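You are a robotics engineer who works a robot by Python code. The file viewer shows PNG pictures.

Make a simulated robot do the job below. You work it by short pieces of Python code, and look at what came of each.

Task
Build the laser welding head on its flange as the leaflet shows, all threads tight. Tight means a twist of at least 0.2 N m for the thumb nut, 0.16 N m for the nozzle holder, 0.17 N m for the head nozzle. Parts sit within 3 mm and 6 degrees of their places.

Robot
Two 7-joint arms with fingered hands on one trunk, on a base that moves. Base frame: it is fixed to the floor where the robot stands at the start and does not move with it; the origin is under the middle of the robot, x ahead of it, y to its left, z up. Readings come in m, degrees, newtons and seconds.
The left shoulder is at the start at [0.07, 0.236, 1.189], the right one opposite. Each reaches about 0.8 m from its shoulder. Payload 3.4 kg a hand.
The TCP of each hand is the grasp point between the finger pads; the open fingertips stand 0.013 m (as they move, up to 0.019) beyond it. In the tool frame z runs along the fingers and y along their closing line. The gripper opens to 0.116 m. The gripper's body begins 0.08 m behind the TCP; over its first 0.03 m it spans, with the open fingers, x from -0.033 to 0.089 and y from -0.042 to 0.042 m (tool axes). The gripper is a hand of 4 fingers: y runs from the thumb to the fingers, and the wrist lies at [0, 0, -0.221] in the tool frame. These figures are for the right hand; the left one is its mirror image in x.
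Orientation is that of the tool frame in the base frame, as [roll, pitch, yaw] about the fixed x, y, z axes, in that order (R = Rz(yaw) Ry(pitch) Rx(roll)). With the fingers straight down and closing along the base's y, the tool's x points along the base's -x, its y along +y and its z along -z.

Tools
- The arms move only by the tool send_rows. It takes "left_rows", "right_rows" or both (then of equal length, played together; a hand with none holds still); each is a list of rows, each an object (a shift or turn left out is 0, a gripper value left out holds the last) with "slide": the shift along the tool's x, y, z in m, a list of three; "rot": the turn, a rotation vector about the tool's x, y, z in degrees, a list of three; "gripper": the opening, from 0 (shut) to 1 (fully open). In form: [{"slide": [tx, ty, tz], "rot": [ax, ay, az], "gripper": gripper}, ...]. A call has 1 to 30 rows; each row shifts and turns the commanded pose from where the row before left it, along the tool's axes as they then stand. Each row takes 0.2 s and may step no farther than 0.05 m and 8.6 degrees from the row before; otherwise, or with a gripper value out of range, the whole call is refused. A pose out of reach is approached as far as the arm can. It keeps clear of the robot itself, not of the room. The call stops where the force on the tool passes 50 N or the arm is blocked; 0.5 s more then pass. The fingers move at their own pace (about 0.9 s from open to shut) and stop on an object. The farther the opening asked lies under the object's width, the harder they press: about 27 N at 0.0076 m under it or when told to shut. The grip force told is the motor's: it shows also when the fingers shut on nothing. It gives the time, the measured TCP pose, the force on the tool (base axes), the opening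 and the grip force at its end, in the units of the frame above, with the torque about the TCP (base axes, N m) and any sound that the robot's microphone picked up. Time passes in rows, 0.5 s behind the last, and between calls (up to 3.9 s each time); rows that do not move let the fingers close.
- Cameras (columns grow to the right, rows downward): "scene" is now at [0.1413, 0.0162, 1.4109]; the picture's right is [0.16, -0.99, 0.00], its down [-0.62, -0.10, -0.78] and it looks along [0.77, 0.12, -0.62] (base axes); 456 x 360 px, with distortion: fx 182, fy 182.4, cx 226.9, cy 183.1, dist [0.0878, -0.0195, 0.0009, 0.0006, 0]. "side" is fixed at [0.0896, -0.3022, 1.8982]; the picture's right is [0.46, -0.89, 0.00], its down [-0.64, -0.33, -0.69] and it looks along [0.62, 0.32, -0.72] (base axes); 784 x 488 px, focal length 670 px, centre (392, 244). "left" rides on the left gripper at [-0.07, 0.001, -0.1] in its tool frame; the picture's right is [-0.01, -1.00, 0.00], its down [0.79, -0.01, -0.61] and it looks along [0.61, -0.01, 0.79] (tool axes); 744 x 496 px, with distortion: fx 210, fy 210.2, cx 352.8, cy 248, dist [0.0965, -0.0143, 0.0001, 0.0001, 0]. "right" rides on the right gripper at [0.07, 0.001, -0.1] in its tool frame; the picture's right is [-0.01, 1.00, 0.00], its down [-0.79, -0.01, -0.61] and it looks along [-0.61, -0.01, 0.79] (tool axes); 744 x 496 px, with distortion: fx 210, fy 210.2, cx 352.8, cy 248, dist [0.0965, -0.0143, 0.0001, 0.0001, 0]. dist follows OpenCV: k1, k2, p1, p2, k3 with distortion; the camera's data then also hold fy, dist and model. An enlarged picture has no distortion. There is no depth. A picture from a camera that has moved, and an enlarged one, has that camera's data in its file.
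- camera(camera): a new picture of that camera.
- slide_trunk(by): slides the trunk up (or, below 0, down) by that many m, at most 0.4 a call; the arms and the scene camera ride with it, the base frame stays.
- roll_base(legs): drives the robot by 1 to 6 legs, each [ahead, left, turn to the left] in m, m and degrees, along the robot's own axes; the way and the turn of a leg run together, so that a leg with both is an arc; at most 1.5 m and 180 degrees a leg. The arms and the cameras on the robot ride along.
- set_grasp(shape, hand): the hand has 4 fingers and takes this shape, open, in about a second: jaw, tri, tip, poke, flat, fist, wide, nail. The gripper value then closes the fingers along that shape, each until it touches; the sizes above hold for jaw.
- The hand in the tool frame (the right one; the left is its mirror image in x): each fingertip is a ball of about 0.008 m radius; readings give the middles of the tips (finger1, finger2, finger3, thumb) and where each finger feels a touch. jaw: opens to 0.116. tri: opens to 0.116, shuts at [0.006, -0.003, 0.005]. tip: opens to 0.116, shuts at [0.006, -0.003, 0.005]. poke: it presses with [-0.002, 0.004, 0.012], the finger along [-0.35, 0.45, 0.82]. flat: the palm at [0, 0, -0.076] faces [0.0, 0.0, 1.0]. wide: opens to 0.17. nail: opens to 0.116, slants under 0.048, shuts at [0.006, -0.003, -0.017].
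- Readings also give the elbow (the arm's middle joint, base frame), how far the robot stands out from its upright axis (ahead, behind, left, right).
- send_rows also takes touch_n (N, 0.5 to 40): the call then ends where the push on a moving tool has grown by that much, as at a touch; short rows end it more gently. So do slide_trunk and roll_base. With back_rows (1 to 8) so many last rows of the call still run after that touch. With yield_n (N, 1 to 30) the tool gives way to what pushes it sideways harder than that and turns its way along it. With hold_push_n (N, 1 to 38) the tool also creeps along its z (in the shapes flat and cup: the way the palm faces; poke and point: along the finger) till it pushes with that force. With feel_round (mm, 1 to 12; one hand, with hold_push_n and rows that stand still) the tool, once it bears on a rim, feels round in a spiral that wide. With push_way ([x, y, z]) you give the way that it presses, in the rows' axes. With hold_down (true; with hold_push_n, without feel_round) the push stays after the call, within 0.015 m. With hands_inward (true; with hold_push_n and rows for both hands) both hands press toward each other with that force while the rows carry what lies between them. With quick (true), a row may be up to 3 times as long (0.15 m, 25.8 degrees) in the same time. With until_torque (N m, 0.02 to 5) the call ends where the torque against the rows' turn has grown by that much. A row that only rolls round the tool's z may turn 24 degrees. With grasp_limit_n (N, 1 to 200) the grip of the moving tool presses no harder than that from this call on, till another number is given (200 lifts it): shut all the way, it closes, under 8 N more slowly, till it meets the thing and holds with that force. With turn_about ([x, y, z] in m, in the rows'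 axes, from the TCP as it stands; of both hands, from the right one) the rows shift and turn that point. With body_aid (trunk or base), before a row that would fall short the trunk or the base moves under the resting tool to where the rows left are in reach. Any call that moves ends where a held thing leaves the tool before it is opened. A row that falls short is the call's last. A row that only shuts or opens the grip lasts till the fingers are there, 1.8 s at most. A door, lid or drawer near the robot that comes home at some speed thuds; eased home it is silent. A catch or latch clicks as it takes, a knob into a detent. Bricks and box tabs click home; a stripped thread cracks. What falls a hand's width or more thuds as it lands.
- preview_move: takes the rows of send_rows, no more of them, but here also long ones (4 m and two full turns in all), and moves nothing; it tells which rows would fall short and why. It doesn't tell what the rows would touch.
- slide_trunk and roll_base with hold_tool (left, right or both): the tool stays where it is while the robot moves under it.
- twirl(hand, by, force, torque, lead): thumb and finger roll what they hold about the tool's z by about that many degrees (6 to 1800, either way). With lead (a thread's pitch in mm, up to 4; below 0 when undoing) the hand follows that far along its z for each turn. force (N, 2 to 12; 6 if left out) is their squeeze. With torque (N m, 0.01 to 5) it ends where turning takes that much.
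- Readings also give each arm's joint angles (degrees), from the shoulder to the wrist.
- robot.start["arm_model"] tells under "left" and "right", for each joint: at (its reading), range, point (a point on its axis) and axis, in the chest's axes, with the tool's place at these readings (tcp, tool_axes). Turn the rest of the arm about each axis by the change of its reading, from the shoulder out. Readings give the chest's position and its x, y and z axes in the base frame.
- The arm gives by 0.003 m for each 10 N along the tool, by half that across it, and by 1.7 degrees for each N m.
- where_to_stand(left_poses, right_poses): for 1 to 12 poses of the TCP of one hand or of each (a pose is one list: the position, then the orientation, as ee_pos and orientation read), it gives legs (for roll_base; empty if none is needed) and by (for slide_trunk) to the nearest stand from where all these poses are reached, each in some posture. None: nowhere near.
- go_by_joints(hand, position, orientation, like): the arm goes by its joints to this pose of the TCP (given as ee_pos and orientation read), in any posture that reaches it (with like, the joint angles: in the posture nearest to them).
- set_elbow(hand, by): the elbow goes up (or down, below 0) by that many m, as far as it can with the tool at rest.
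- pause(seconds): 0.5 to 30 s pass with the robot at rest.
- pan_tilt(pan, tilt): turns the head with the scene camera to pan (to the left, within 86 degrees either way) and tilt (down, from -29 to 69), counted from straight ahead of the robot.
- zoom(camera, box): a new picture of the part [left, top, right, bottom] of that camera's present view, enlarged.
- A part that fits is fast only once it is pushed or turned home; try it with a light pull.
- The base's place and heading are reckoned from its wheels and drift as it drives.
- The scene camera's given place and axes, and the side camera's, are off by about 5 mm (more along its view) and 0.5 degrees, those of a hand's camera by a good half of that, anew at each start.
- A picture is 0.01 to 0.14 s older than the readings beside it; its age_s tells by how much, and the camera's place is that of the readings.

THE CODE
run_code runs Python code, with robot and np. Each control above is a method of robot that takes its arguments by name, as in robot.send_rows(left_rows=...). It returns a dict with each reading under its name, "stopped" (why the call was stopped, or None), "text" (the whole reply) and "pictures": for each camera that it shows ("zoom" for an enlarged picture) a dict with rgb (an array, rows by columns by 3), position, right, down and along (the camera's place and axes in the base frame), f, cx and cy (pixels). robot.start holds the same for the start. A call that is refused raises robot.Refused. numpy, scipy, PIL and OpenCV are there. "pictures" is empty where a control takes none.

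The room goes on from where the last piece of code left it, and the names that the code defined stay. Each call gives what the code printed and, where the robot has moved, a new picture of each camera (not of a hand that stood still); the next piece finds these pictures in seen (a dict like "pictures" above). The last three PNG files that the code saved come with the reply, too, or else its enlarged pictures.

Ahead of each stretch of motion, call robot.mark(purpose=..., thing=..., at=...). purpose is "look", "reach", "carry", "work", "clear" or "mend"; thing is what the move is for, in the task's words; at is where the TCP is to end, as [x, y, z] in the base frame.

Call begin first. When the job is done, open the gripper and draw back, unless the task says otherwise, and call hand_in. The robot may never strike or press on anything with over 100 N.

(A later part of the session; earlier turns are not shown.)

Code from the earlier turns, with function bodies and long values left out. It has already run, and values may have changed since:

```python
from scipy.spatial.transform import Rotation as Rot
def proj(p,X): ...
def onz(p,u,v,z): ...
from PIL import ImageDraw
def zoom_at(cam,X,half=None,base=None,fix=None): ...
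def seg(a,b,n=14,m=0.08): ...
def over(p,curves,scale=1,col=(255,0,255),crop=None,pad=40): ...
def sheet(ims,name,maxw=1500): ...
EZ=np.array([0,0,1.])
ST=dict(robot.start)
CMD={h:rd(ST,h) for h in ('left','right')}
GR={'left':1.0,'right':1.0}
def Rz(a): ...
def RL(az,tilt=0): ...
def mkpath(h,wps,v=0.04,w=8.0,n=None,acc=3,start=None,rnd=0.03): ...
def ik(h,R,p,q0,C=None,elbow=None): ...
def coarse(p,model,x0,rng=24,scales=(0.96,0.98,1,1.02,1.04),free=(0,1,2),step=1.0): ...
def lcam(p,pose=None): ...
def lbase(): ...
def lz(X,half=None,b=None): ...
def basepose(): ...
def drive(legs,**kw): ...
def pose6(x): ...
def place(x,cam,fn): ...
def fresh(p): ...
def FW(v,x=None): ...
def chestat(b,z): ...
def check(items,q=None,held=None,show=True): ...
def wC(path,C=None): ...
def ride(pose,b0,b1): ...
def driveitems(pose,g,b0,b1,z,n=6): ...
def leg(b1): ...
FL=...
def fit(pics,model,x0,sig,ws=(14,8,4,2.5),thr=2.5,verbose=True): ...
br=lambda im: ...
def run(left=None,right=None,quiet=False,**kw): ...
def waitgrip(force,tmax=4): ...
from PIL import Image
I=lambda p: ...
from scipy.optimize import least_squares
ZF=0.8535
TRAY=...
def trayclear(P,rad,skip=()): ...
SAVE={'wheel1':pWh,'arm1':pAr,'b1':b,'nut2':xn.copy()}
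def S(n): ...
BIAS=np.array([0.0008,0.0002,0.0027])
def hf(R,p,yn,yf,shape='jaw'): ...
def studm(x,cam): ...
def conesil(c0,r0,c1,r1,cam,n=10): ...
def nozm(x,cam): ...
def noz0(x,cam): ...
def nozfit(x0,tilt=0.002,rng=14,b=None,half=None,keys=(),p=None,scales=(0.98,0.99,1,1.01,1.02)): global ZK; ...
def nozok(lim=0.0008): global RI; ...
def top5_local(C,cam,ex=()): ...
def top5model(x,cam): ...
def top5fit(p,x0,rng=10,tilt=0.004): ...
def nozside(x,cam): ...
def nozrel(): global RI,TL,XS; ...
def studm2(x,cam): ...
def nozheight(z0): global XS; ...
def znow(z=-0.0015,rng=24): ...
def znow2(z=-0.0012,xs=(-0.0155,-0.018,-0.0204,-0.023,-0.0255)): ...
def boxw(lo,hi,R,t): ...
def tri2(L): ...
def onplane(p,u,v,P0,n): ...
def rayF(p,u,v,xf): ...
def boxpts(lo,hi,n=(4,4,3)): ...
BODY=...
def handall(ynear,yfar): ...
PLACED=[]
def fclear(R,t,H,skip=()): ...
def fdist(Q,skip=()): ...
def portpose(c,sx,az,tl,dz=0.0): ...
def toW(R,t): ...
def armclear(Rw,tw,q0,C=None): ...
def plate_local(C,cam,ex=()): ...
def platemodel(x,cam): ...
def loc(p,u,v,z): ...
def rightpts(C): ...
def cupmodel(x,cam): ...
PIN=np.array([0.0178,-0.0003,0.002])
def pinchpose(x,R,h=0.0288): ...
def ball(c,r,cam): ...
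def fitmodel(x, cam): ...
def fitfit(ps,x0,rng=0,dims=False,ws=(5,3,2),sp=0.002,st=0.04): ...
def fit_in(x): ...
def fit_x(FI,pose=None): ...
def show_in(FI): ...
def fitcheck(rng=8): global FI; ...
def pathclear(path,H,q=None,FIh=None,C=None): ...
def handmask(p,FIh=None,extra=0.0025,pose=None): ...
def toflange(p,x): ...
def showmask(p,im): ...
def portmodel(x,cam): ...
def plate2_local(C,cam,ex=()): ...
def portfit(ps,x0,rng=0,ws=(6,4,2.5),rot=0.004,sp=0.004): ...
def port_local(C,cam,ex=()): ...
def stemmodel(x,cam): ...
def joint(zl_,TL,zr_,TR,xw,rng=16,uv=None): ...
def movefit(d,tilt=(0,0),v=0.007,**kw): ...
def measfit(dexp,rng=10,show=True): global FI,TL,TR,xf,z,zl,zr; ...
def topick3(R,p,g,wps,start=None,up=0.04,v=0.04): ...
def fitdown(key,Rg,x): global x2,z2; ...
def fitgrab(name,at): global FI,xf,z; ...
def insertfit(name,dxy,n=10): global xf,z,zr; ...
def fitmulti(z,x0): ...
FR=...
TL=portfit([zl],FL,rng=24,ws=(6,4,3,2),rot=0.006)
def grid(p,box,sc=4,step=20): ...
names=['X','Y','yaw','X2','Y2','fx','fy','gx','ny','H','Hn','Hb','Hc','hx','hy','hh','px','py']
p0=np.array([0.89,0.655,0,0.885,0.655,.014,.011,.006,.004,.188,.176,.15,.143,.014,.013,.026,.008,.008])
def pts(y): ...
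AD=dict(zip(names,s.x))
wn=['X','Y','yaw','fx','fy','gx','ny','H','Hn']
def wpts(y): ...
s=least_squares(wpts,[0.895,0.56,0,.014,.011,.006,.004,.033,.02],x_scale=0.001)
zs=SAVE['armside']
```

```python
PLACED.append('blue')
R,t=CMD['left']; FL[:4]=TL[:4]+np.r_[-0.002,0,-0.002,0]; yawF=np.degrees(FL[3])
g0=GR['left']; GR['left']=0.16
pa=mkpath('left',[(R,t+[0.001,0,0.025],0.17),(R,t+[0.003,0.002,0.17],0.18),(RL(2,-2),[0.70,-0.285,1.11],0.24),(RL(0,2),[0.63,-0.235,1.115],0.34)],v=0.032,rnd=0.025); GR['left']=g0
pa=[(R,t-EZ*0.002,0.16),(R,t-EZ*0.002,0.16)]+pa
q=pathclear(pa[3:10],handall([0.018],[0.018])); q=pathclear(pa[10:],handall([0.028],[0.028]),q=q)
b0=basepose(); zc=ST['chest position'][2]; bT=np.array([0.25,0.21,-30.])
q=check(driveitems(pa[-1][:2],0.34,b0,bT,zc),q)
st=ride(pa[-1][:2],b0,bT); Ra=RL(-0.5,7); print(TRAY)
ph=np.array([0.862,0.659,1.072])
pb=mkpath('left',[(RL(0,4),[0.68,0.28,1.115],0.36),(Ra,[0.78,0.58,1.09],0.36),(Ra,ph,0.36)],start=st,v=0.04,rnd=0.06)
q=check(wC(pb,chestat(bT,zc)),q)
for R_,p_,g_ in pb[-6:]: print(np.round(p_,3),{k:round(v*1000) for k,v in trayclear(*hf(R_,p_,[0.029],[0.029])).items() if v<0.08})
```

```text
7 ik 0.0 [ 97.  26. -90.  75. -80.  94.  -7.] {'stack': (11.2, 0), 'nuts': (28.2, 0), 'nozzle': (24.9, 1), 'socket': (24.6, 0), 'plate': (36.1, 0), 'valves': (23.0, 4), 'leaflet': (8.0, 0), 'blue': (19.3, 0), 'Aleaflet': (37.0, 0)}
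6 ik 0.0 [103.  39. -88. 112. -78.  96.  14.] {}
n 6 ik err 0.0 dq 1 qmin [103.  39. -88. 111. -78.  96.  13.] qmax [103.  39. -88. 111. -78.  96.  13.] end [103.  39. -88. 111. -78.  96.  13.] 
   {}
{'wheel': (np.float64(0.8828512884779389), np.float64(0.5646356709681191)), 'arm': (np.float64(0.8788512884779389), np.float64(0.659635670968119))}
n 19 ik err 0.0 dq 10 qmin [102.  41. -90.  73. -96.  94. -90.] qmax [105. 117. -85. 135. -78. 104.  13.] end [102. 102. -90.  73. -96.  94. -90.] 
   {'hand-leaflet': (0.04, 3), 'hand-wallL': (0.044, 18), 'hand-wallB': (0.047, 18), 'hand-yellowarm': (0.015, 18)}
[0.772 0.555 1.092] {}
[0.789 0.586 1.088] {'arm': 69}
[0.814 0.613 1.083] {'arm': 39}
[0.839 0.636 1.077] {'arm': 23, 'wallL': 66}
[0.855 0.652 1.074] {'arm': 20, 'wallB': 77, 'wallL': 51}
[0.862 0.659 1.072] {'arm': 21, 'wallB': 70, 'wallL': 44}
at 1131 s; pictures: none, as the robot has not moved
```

```python
robot.mark(purpose='clear',thing='blue fitting',at=[float(a) for a in pa[-1][1]])
r=run(left=pa)
zg=zoom_at('right',FW([0.03,0.05,-0.005],FR))
robot.mark(purpose='reach',thing='yellow arm',at=[0.9,0.659,0.993])
drive([leg(bT)])
pb=mkpath('left',[(RL(0,4),[0.675,0.28,1.117],0.36),(Ra,[0.78,0.58,1.09],0.36),(Ra,ph,0.36)],v=0.04,rnd=0.06)
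r=run(left=pb)
if np.linalg.norm(CMD['left'][1]-pb[-1][1])>1e-6 and not r['stopped']: CMD['left']=(pb[-1][0],pb[-1][1]+(CMD['left'][1]-pb[-1][1])*0.4); print('frame kept')
b=lbase(); A0=np.r_[TRAY['arm'],ZF]
za=lz(A0+EZ*0.175,b=b); zb=lz(A0+EZ*0.02,b=b); zc_=lz(A0+EZ*0.12,half=124,b=b)
sheet([I(zg),I(za),I(zb),I(zc_)],'a.png')
```

```text
t 1134.7 stopped None
  left [ 0.6311 -0.2364  1.113 ] err [ 1.1 -1.4 -2. ] [ 0.5  -0.9   0.12] F [-0.3, -0.3, 0.1] T [-0.01, 0.01, 0.03] gap 0.0395 0.1 
   q [104.0, 38.5, -88.0, 112.8, -78.6, 96.8, 14.7] elb [0.6679, 0.0616, 1.2962] chest z 1.2412
  > left joints allow a turn about the tool's z of: [180.0, -160.0]
t 1137.0 stopped None
  left [0.6589 0.0986 1.1121] err [0. 0. 0.] [ 0.71 -0.89  0.04] F [0.7, 0.1, 0.0] T [-0.04, -0.02, 0.01] gap 0.0395 0.1 
   q [103.9, 38.5, -88.0, 112.6, -78.5, 96.8, 14.6] elb [0.6952, 0.3981, 1.2982] chest z 1.2414
  base [0.2493, 0.2034, -29.2] out [0.494, 0.263, 0.441, 0.466] [0.2496, 0.2035, 1.2414] -29.23
  (cmd reset to reading) [0.9 2.  8.9]
t 1142.1 stopped None
  left [0.8629 0.661  1.0809] err [0. 0. 0.] [ 0.59 -0.71 -0.12] F [-0.8, 0.4, 0.3] T [0.02, 0.0, 0.0] gap 0.0409 0.0 
   q [101.0, 102.3, -88.0, 74.3, -96.4, 93.8, -90.0] elb [0.5353, 0.6305, 1.2442] chest z 1.2485
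  > left joints allow a turn about the tool's z of: [80.0, -260.0]
frame kept
at 1142 s; pictures: scene, right, left, side, a.png
```

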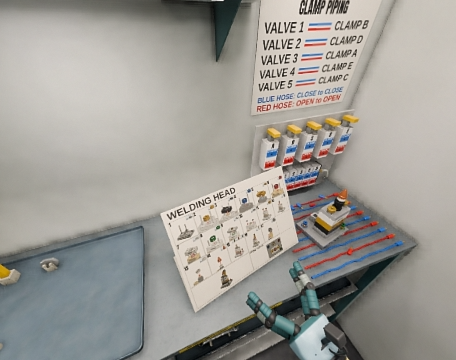

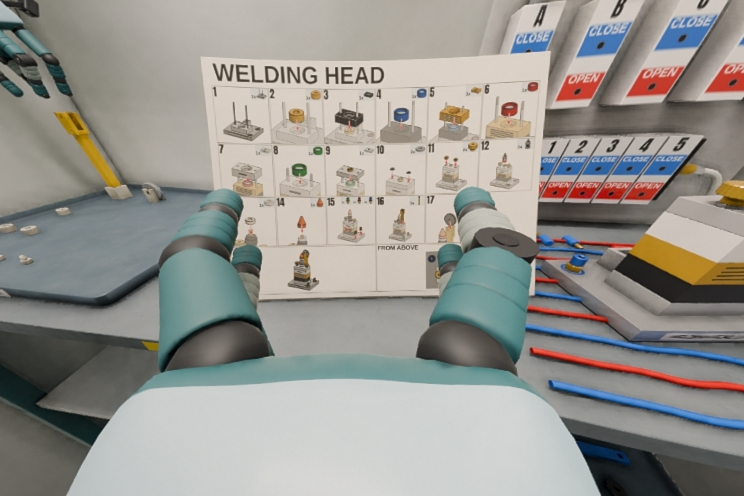

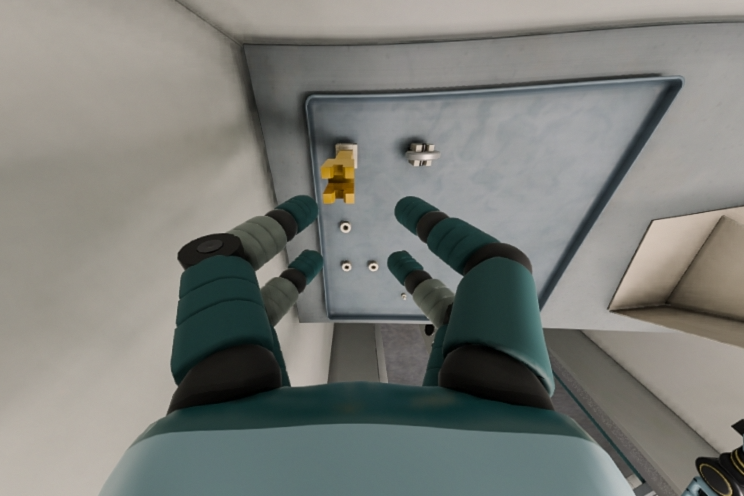

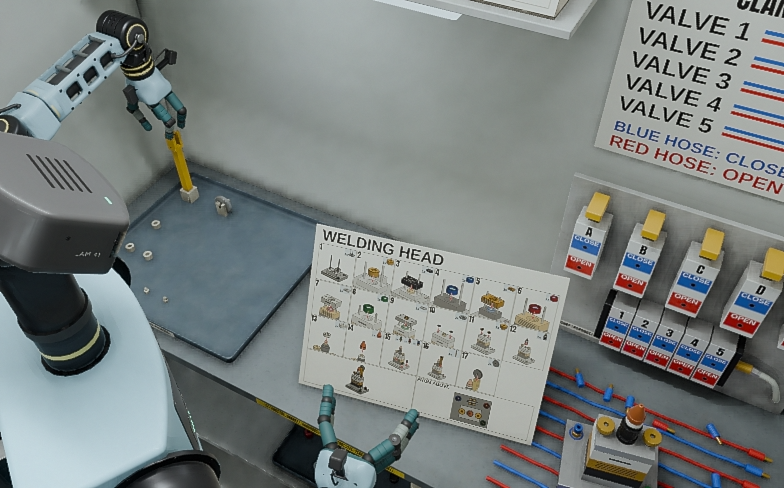

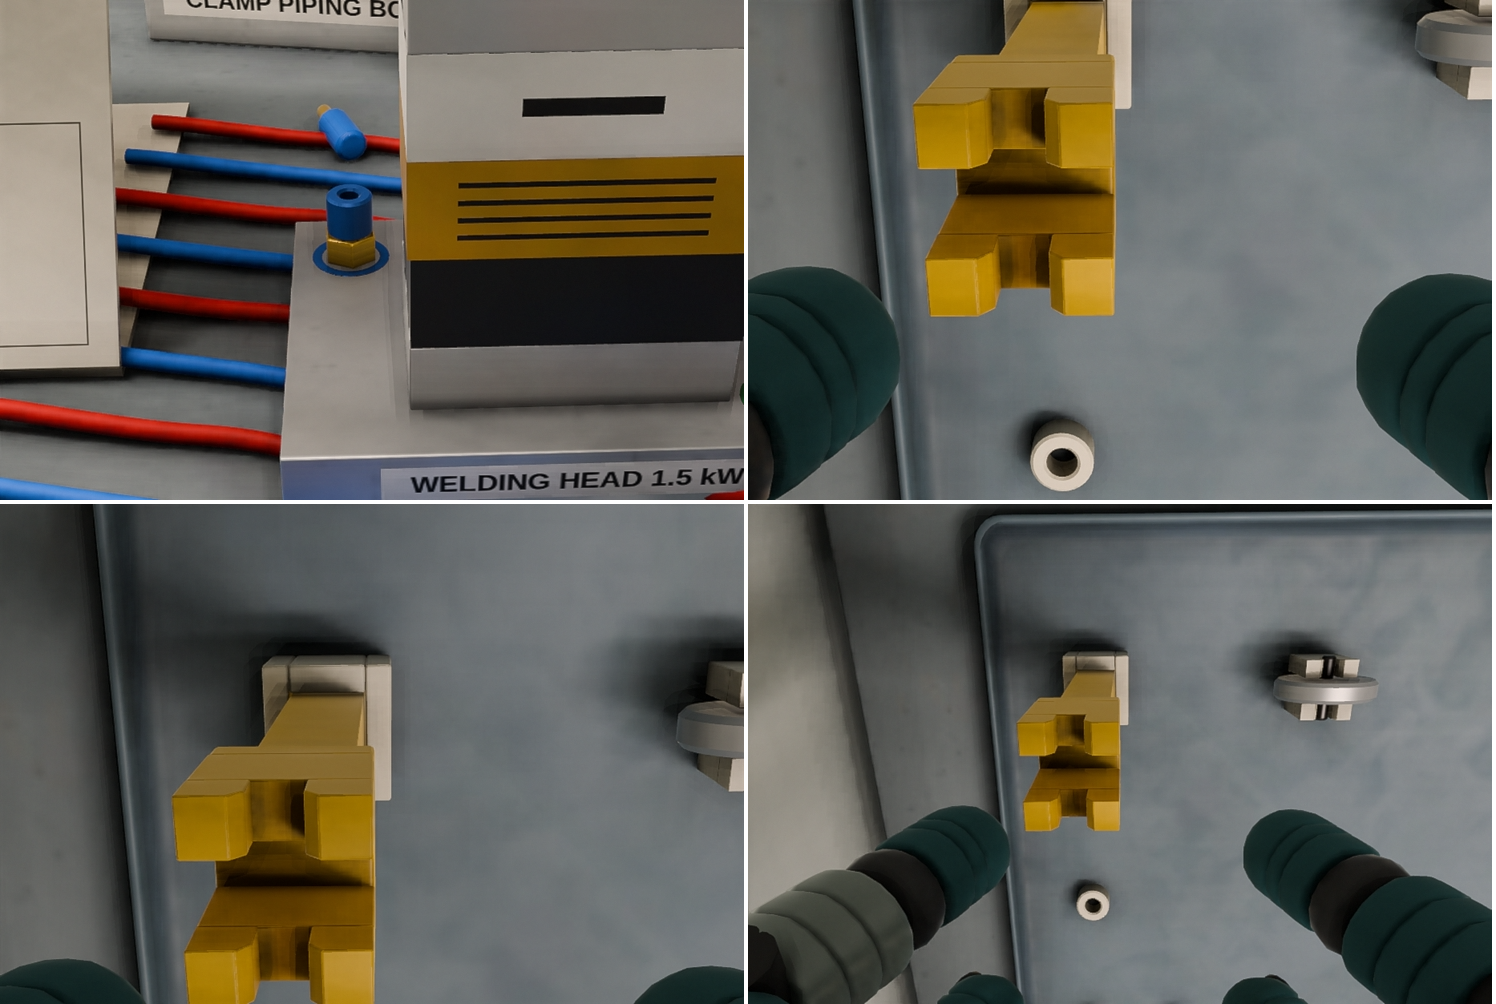

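```python
SAVE['armA']=(za,zb,zc_,b); SAVE['wheel4']=lz(np.r_[TRAY['wheel'],ZF+0.02],b=b)
ARMD=dict(fx=0.012,fy=0.01075,gx=0.0051,ny=0.0034,H=0.1875,Hn=0.1765,Hb=0.1543,Hc=0.1471,p=0.008,hx=0.0136,hh=0.0293,ch=0.0018)
AK=['fx','fy','gx','H','hx','p','Hc']
APARTS=['top','side','holder']
def arm_local(C,cam,ex=()):
    D=dict(ARMD); D.update(zip(AK,ex)); o=[]; fx,fy,gx,ny,H,p=[D[k] for k in ('fx','fy','gx','ny','H','p')]; yi=ny+D['ch']
    if 'top' in APARTS:
        for sx in (1,-1):
            for sy in (1,-1):
                o+=[seg((sx*fx,sy*yi,H),(sx*fx,sy*fy,H),5,0.15),seg((sx*gx,sy*yi,H),(sx*gx,sy*fy,H),5,0.15),seg((sx*gx,sy*fy,H),(sx*fx,sy*fy,H),6,0.15)]
    if 'side' in APARTS:
        s=1 if C[0]>0 else -1
        o+=[seg((s*fx,-fy,D['Hc']),(s*fx,fy,D['Hc']),10)]+[seg((s*fx,sy*fy,D['Hc']),(s*fx,sy*fy,H),10) for sy in (1,-1)]
    if 'holder' in APARTS:
        o+=[seg((p,sy*p,0.03),(p,sy*p,0.07),6) for sy in (1,-1)]
        hx,hh=D['hx'],D['hh']; o+=[seg((hx,-hx,hh),(hx,hx,hh),10),seg((hx,-hx,hh),(-hx,-hx,hh),10),seg((hx,hx,hh),(0.004,hx,hh),5)]
    return o
def armmodel(x,cam): return place(x,cam,arm_local)
X=onz(za,(1114+914)/2-748+10,205,ZF+0.1875); print(X)
x0=np.r_[X[:2],ZF,0,0,0,[ARMD[k] for k in AK]]
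APARTS=['top']; fresh(za); x=coarse(za,armmodel,x0,rng=20,scales=(0.96,0.98,1,1.02,1.04))
x=fit([fresh(za)],armmodel,x,[.003,.003,.003,.05,.001,.001,0.0002,0.0002,0.0002,0,0,0,0],ws=(8,5,3,2)); print(x*1000)
APARTS=['top','side','holder']
x=fit([fresh(za),fresh(zb)],armmodel,x,[.003,.003,.003,.05,.02,.02,0.0002,0.0002,0.0002,0.001,0.0002,0.0001,0.001],ws=(10,6,4,3,2)); print(x*1000,np.degrees(x[3:6])); XA=x
sheet([over(za,armmodel(x,za)),over(zb,armmodel(x,zb)),I(SAVE['wheel4'])],'a.png')
print([np.round(onz(b,u,v,0.852),4) for u,v in ((245,45),(350,44),(450,39))])
```

```text
[0.8869 0.6704 1.041 ]
  fit: inl 55/64 med 0.28 px
[884.9534 671.3546 849.6675   5.7781  -0.0143  -0.0145  11.9063  10.9033   5.1667 187.5     13.6      8.     147.1   ]
  fit: inl 173/262 med 0.27 px
[884.4967 668.9923 853.3001   7.3269 -11.9277   5.2807  11.7568  10.7272   5.0296 186.1206  13.797    8.1808 149.028 ] [ 0.4198 -0.6834  0.3026]
[array([0.9876, 0.78  , 0.852 ]), array([0.9906, 0.664 , 0.852 ]), array([0.9924, 0.5544, 0.852 ])]
at 1142 s; pictures: a.png
```

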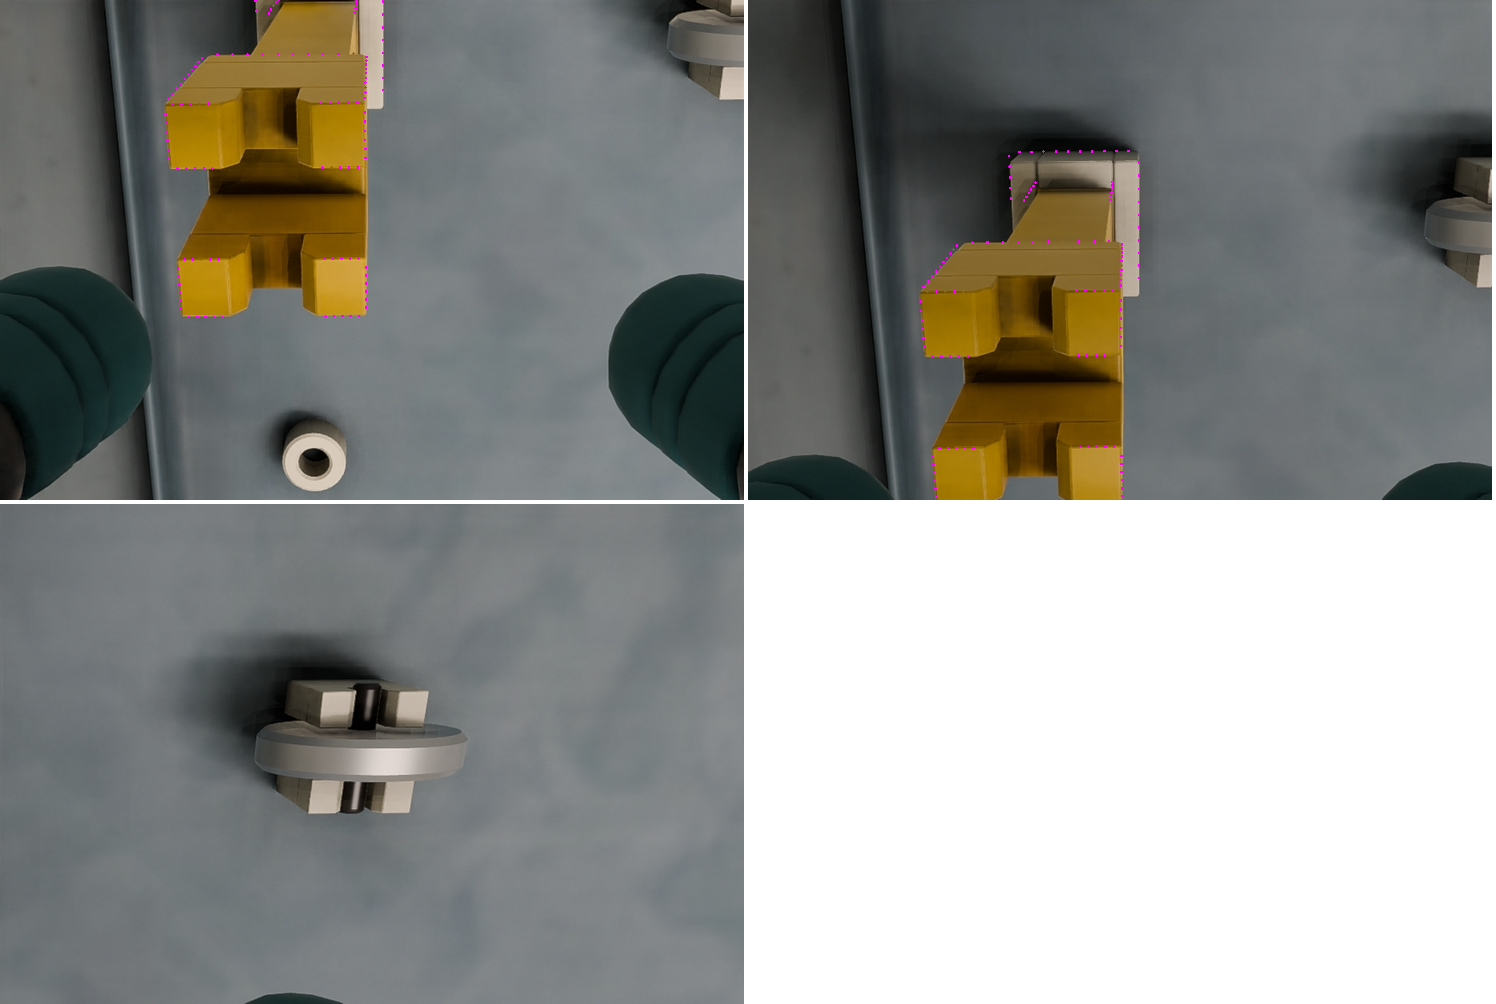

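```python
APARTS=['top','side']
xa=XA.copy(); xa[4:6]=np.radians([-0.62,0.6]); top=pose6(XA)[0]@np.array([0,0,XA[9]])+XA[:3]; xa[:3]=top-pose6(xa)[0]@np.array([0,0,XA[9]])
Rq,tq=pose6(xa); R,t=CMD['left']; pl=Rq.T@(t+R@PIN-tq); d=Rz(np.degrees(xa[3]))@(np.array([0,0,0.1385])-pl); print(pl*1000,d*1000)
M=Rot.from_rotvec(np.radians([-0.6,0.6,0.9])).as_matrix(); Ra2=M@R
tg=t+R@PIN+d-Ra2@PIN; print(tg,np.degrees(np.arccos(-Ra2[2,2])))
BW=(BODY-BIAS)@Ra2.T+tg; print('bracket to bench edge',(tq[0]+0.107+0.0019-BW[:,0].max())*1000)
pa=mkpath('left',[(Ra2,[t[0]+0.012,tg[1],t[2]-0.02],0.36),(Ra2,tg+[-0.012,0,0.02],0.34)],v=0.02,rnd=0.015)
pa=mkpath('left',[(Ra2,[t[0]+0.012,tg[1],t[2]-0.02],0.36),(Ra2,tg+[-0.01,0,0.015],0.34),(Ra2,tg,0.27)],v=0.012,rnd=0.012)
r=run(left=pa)
b=lbase(); zp=lz(tq+Rq@np.array([0,0,0.16]),half=93,b=b); zq=lz(tq+Rq@np.array([0,0,0.04]),b=b)
xa2=xa.copy(); xa2[4:6]=0; xa2[:3]=t+R@PIN+d-[0,0,0.1385]
APARTS=['top','side','holder']
sheet([over(fresh(zp),armmodel(xa2,zp)),over(fresh(zq),armmodel(xa2,zq))],'a.png')
```

```text
[-40.9447 -11.6133 217.5705] [ 40.8585  11.913  -79.0705]
[0.9033 0.672  0.9963] 6.428499701610916
bracket to bench edge 9.848544455207886
t 1145.0 stopped None
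  left [0.9042 0.6745 1.003 ] err [0.9 2.5 6.7] [ 0.51 -0.8   0.09] F [0.3, 0.5, 0.2] T [-0.03, 0.03, -0.01] gap 0.0308 0.0 
   q [92.8, 91.3, -98.2, 54.9, -85.9, 78.3, -97.1] elb [0.5802, 0.6072, 1.2469] chest z 1.2485
  > left joints allow a turn about the tool's z of: [70.0, -270.0]
at 1145 s; pictures: scene, left, side, a.png
```

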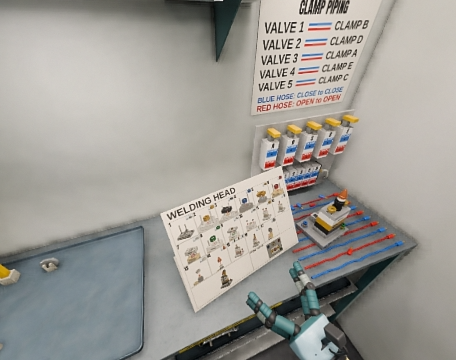

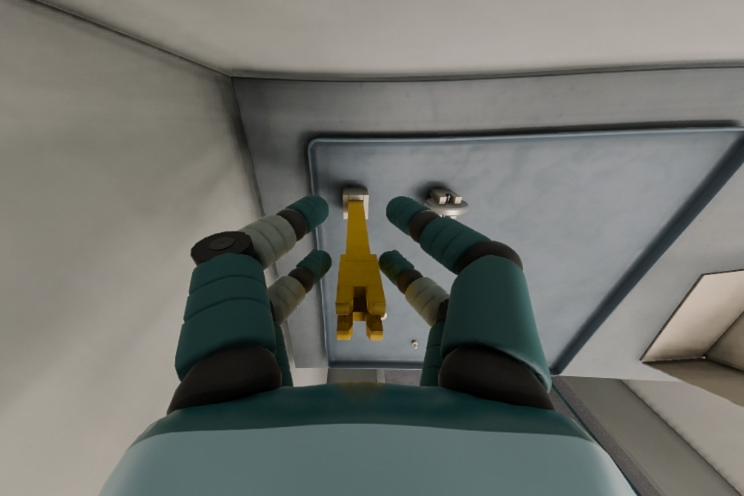

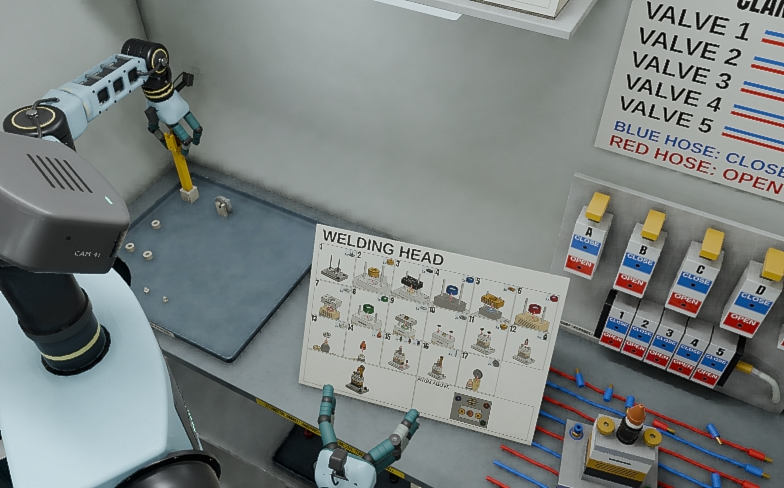

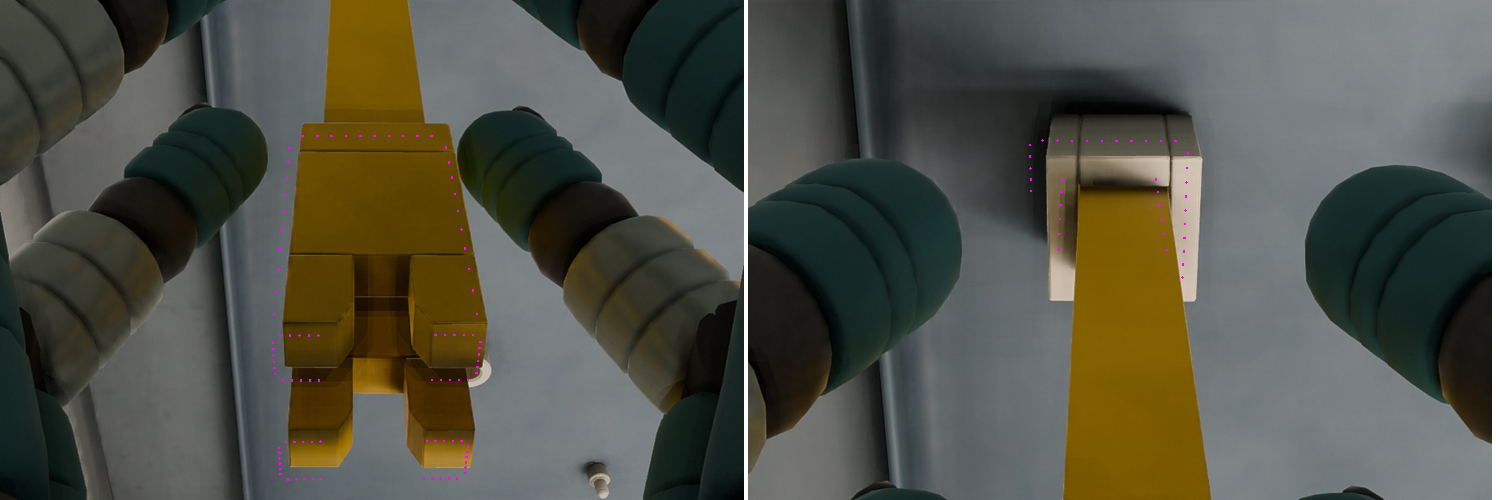

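```python
def arm_local(C,cam,ex=()):
    D=dict(ARMD); D.update(zip(AK,ex)); o=[]; fx,fy,gx,ny,H,p=[D[k] for k in ('fx','fy','gx','ny','H','p')]; yi=ny+D['ch']
    if 'top' in APARTS:
        for sx in (1,-1):
            for sy in (1,-1):
                o+=[seg((sx*fx,sy*yi,H),(sx*fx,sy*fy,H),5,0.15),seg((sx*gx,sy*yi,H),(sx*gx,sy*fy,H),5,0.15),seg((sx*gx,sy*fy,H),(sx*fx,sy*fy,H),6,0.15)]
    if 'side' in APARTS:
        s=1 if C[0]>0 else -1
        o+=[seg((s*fx,-fy,D['Hc']),(s*fx,fy,D['Hc']),14)]+[seg((s*fx,sy*fy,D['Hc']+0.008),(s*fx,sy*fy,H),14) for sy in (1,-1)]
    if 'post' in APARTS: o+=[seg((p,sy*p,0.035),(p,sy*p,0.135),24,0.02) for sy in (1,-1)]
    if 'postup' in APARTS: o+=[seg((p,sy*p,0.09),(p,sy*p,0.125),12,0.02) for sy in (1,-1)]
    if 'end' in APARTS: o+=[seg((p,-p,D.get('z0',0)),(p,p,D.get('z0',0)),14)]+[seg((p,sy*p,0.001),(p,sy*p,0.016),8) for sy in (1,-1)]
    if 'holder' in APARTS:
        hx,hh=D['hx'],D['hh']; o+=[seg((hx,-hx,hh),(hx,hx,hh),10),seg((hx,-hx,hh),(-hx,-hx,hh),10),seg((hx,hx,hh),(-hx,hx,hh),10),seg((hx,-hx,0),(hx,hx,0),10)]
    return o
APARTS=['top','side']; x=np.r_[xa2[:6],0.0119,0.0108,0.0051,0.1875,0.0137,0.008,0.1471]
x=coarse(fresh(zp),armmodel,x,rng=20,scales=(0.98,1,1.02))
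x[4:6]=np.radians([-0.5,0.7]); x[:3]-=pose6(x)[0]@[0,0,0.17]-[0,0,0.17]
APARTS=['top','side','post','holder']
x=fit([fresh(zp),fresh(zq)],armmodel,x,[.002,.002,.002,.03,.01,.01,0.0002,0.0002,0.0002,0.001,0.0002,0.0001,0.001],ws=(10,6,4,3,2)); print(x*1000,np.degrees(x[3:6])); XA2=x
Rq,tq=pose6(x); R,t=CMD['left']; print('pinch in arm frame',Rq.T@(t+R@PIN-tq)*1000,'tool y in arm frame',np.degrees(Rq.T@R[:,1]),'tool z',np.degrees(Rq.T@R[:,2]))
zc1=lcam(robot.zoom(camera='left',box=[60,0,308,165])['pictures']['zoom'])
sheet([over(zp,armmodel(x,zp)),over(zq,armmodel(x,zq)),br(I(zc1)),br(I(SAVE['armA'][3]))],'a.png')
```

```text
fit: inl 190/388 med 0.25 px
[883.804  668.5492 850.151    9.4496 -10.8816   4.9718  11.8039  10.8167   5.1634 187.3615  13.9776   7.7337 147.2047] [ 0.5414 -0.6235  0.2849]
pinch in arm frame [  1.3103   1.4495 142.2166] tool y in arm frame [ 0.1397 57.2956  0.0237] tool z [  6.6688   0.0072 -56.9064]
at 1145 s; pictures: a.png
```

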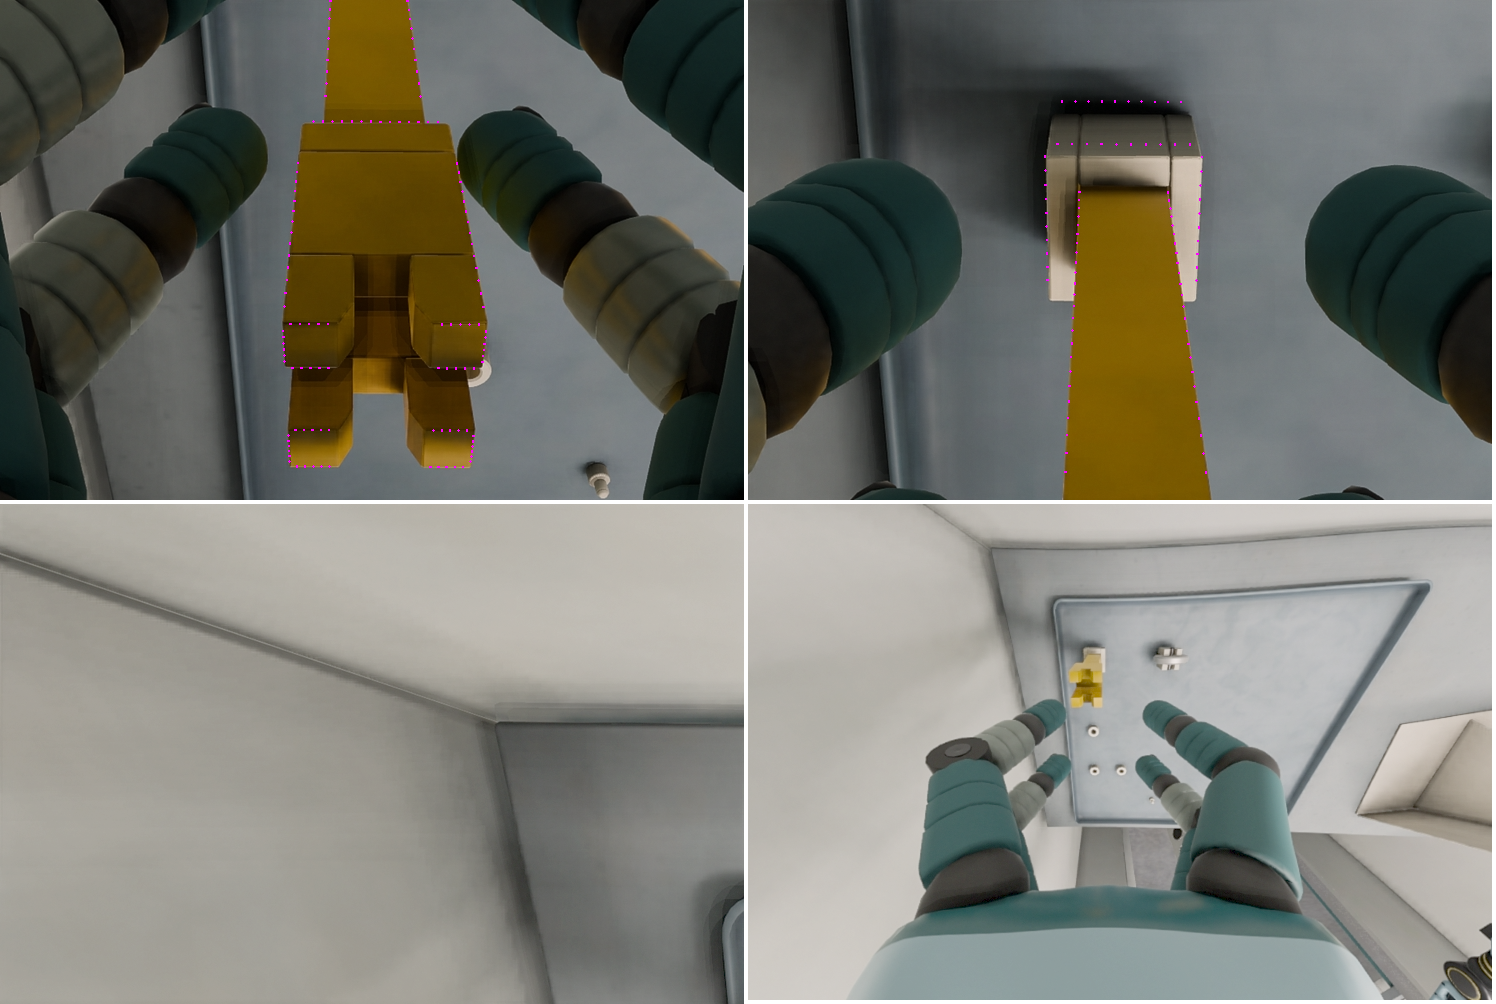

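```python
x=XA2.copy(); x[5]=np.radians(1.0); x[:3]+=pose6(XA2)[0]@[0,0,0.17]-pose6(x)[0]@[0,0,0.17]
x=fit([fresh(zp),fresh(zq)],armmodel,x,[.002,.002,.002,.03,.01,.01,0.0002,0.0002,0.0002,0.001,0.0002,0.0001,0.001],ws=(6,4,3,2)); print(x*1000,np.degrees(x[3:6])); XA2=x
Rq,tq=pose6(x); R,t=CMD['left']; pl=Rq.T@(t+R@PIN-tq); print(pl*1000)
d=(np.array([0,0,0.139])-pl)*[0.9,0.85,1.0]; t1=t+d
r=run(left=[(R,t+d*0.4,0.25),(R,t+d*0.8,0.22),(R,t1,0.2),(R,t1,0.0)]+[(R,t1,0.0)]*5,grasp_limit_n=12)
waitgrip(12)
b=lbase(); zp=lz(tq+Rq@np.array([0,0,0.16]),half=93,b=b); zq=lz(tq+Rq@np.array([0,0,0.04]),b=b)
sheet([over(fresh(zp),armmodel(x,zp)),over(fresh(zq),armmodel(x,zq))],'a.png')
```

```text
fit: inl 200/388 med 0.17 px
[881.1358 668.4453 849.7155   8.5275 -11.2256  18.5794  11.6555  10.8613   5.0833 187.7081  14.0021   7.8488 146.5285] [ 0.4886 -0.6432  1.0645]
[  2.0329   1.4784 142.7076]
t 1148.7 stopped None
  left [0.9037 0.6734 0.999 ] err [2.3 2.6 6.4] [ 0.51 -0.9   0.09] F [0.1, -0.8, -1.0] T [0.03, -0.02, -0.03] gap 0.0048 12.1 
   q [92.3, 91.8, -98.5, 56.2, -85.8, 77.5, -96.3] elb [0.5788, 0.61, 1.2463] chest z 1.2485
  > left joints allow a turn about the tool's z of: [70.0, -260.0]
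  grip 12.1 waited 0 [[-0.0186, 0.0053, 0.0048], [0.0185, 0.0124, 0.0041], [0.0187, -0.0122, 0.0045], [-0.0192, -0.006, 0.0032]] [None, [0.0194, 0.0081, 0.004], [0.0194, -0.0084, 0.0033], None]
at 1149 s; pictures: scene, left, side, a.png
```

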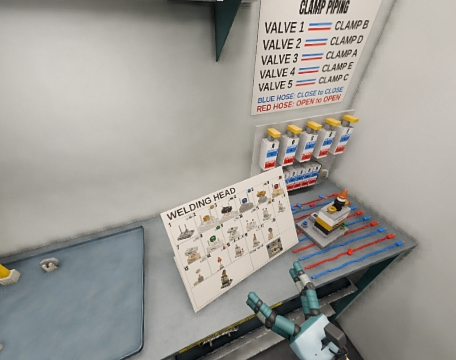

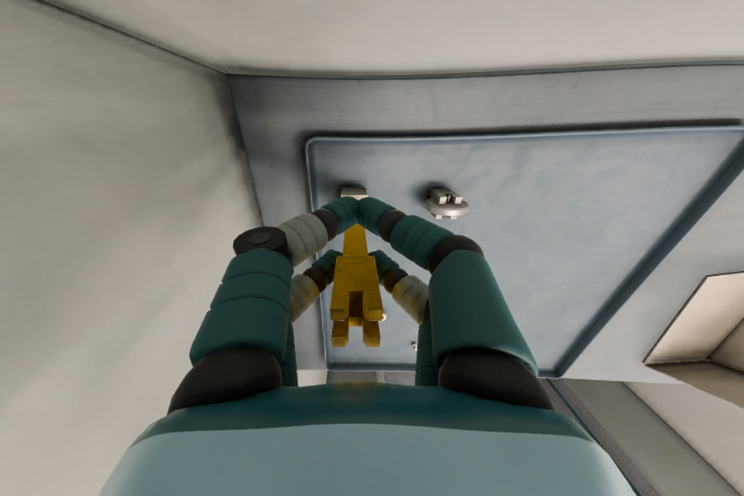

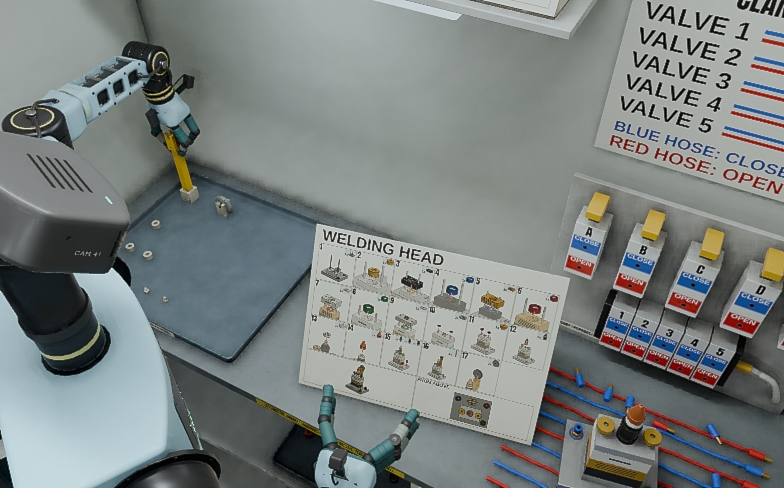

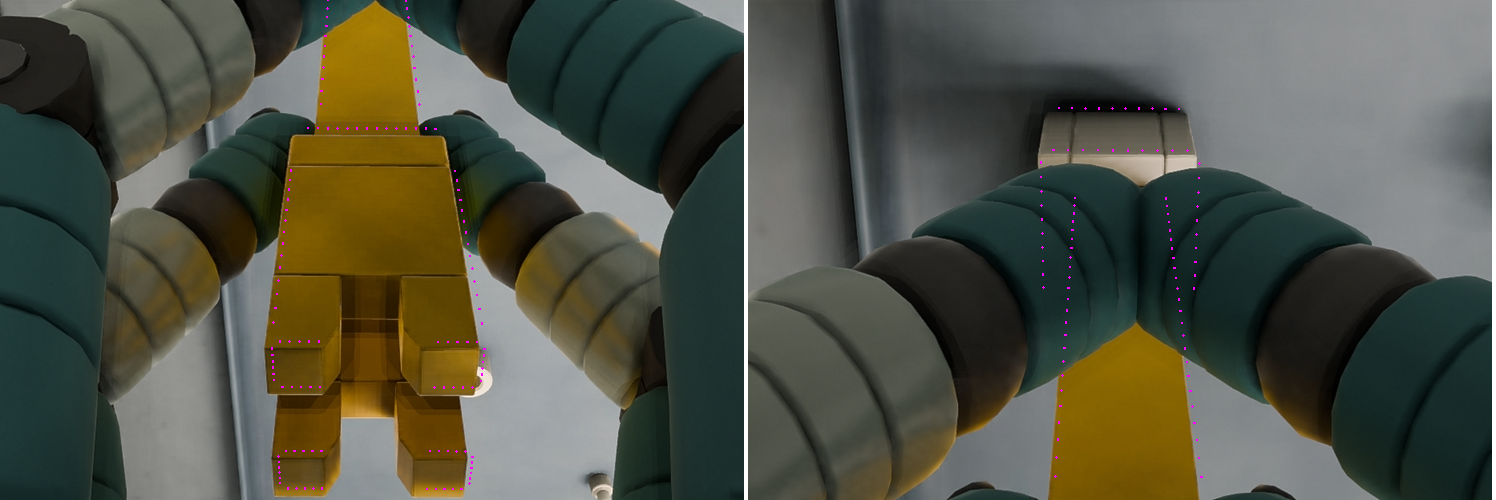

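```python
R,t=CMD['left']
robot.mark(purpose='carry',thing='yellow arm',at=[0.755,-0.36,1.01])
pa=mkpath('left',[(R,t+EZ*0.034),(R,t+[-0.006,-0.004,0.048])],v=0.008,rnd=0.004)
r=run(left=pa+[pa[-1]]*2); print(r.get('left_mean force'),ST['left_fingertips'],ST['left_touch'])
x=XA2.copy(); x[:3]+=CMD['left'][1]-t; Rq,tq=pose6(x)
b=lbase(); zp=lz(tq+Rq@np.array([0,0,0.16]),half=93,b=b); zq=lz(tq+Rq@np.array([0,0,0.04]),b=b)
APARTS=['top','side','postup','end']
zr=zoom_at('right',tq+EZ*0.09)
sheet([over(fresh(zp),armmodel(x,zp)),over(fresh(zq),armmodel(x,zq)),I(zr),grid(zq,(280,80,470,200),4)],'a.png',maxw=1520)
```

```text
t 1151.2 stopped None
  left [0.8973 0.6683 1.0462] err [1.9 1.5 5.6] [ 0.51 -0.9   0.09] F [-0.7, 0.1, -0.8] T [0.01, -0.01, -0.02] gap 0.0048 12.2 
   q [95.9, 94.3, -91.4, 60.5, -92.0, 86.3, -94.3] elb [0.5669, 0.6157, 1.2478] chest z 1.2485
  > left joints allow a turn about the tool's z of: [70.0, -260.0]
[0.03, -0.28, -1.51] [[-0.0186, 0.0053, 0.0048], [0.0185, 0.0124, 0.0041], [0.0187, -0.0122, 0.0045], [-0.0192, -0.006, 0.0032]] [None, [0.0192, 0.0082, 0.0032], [0.0191, -0.0076, 0.004], None]
at 1151 s; pictures: scene, left, side, a.png
```

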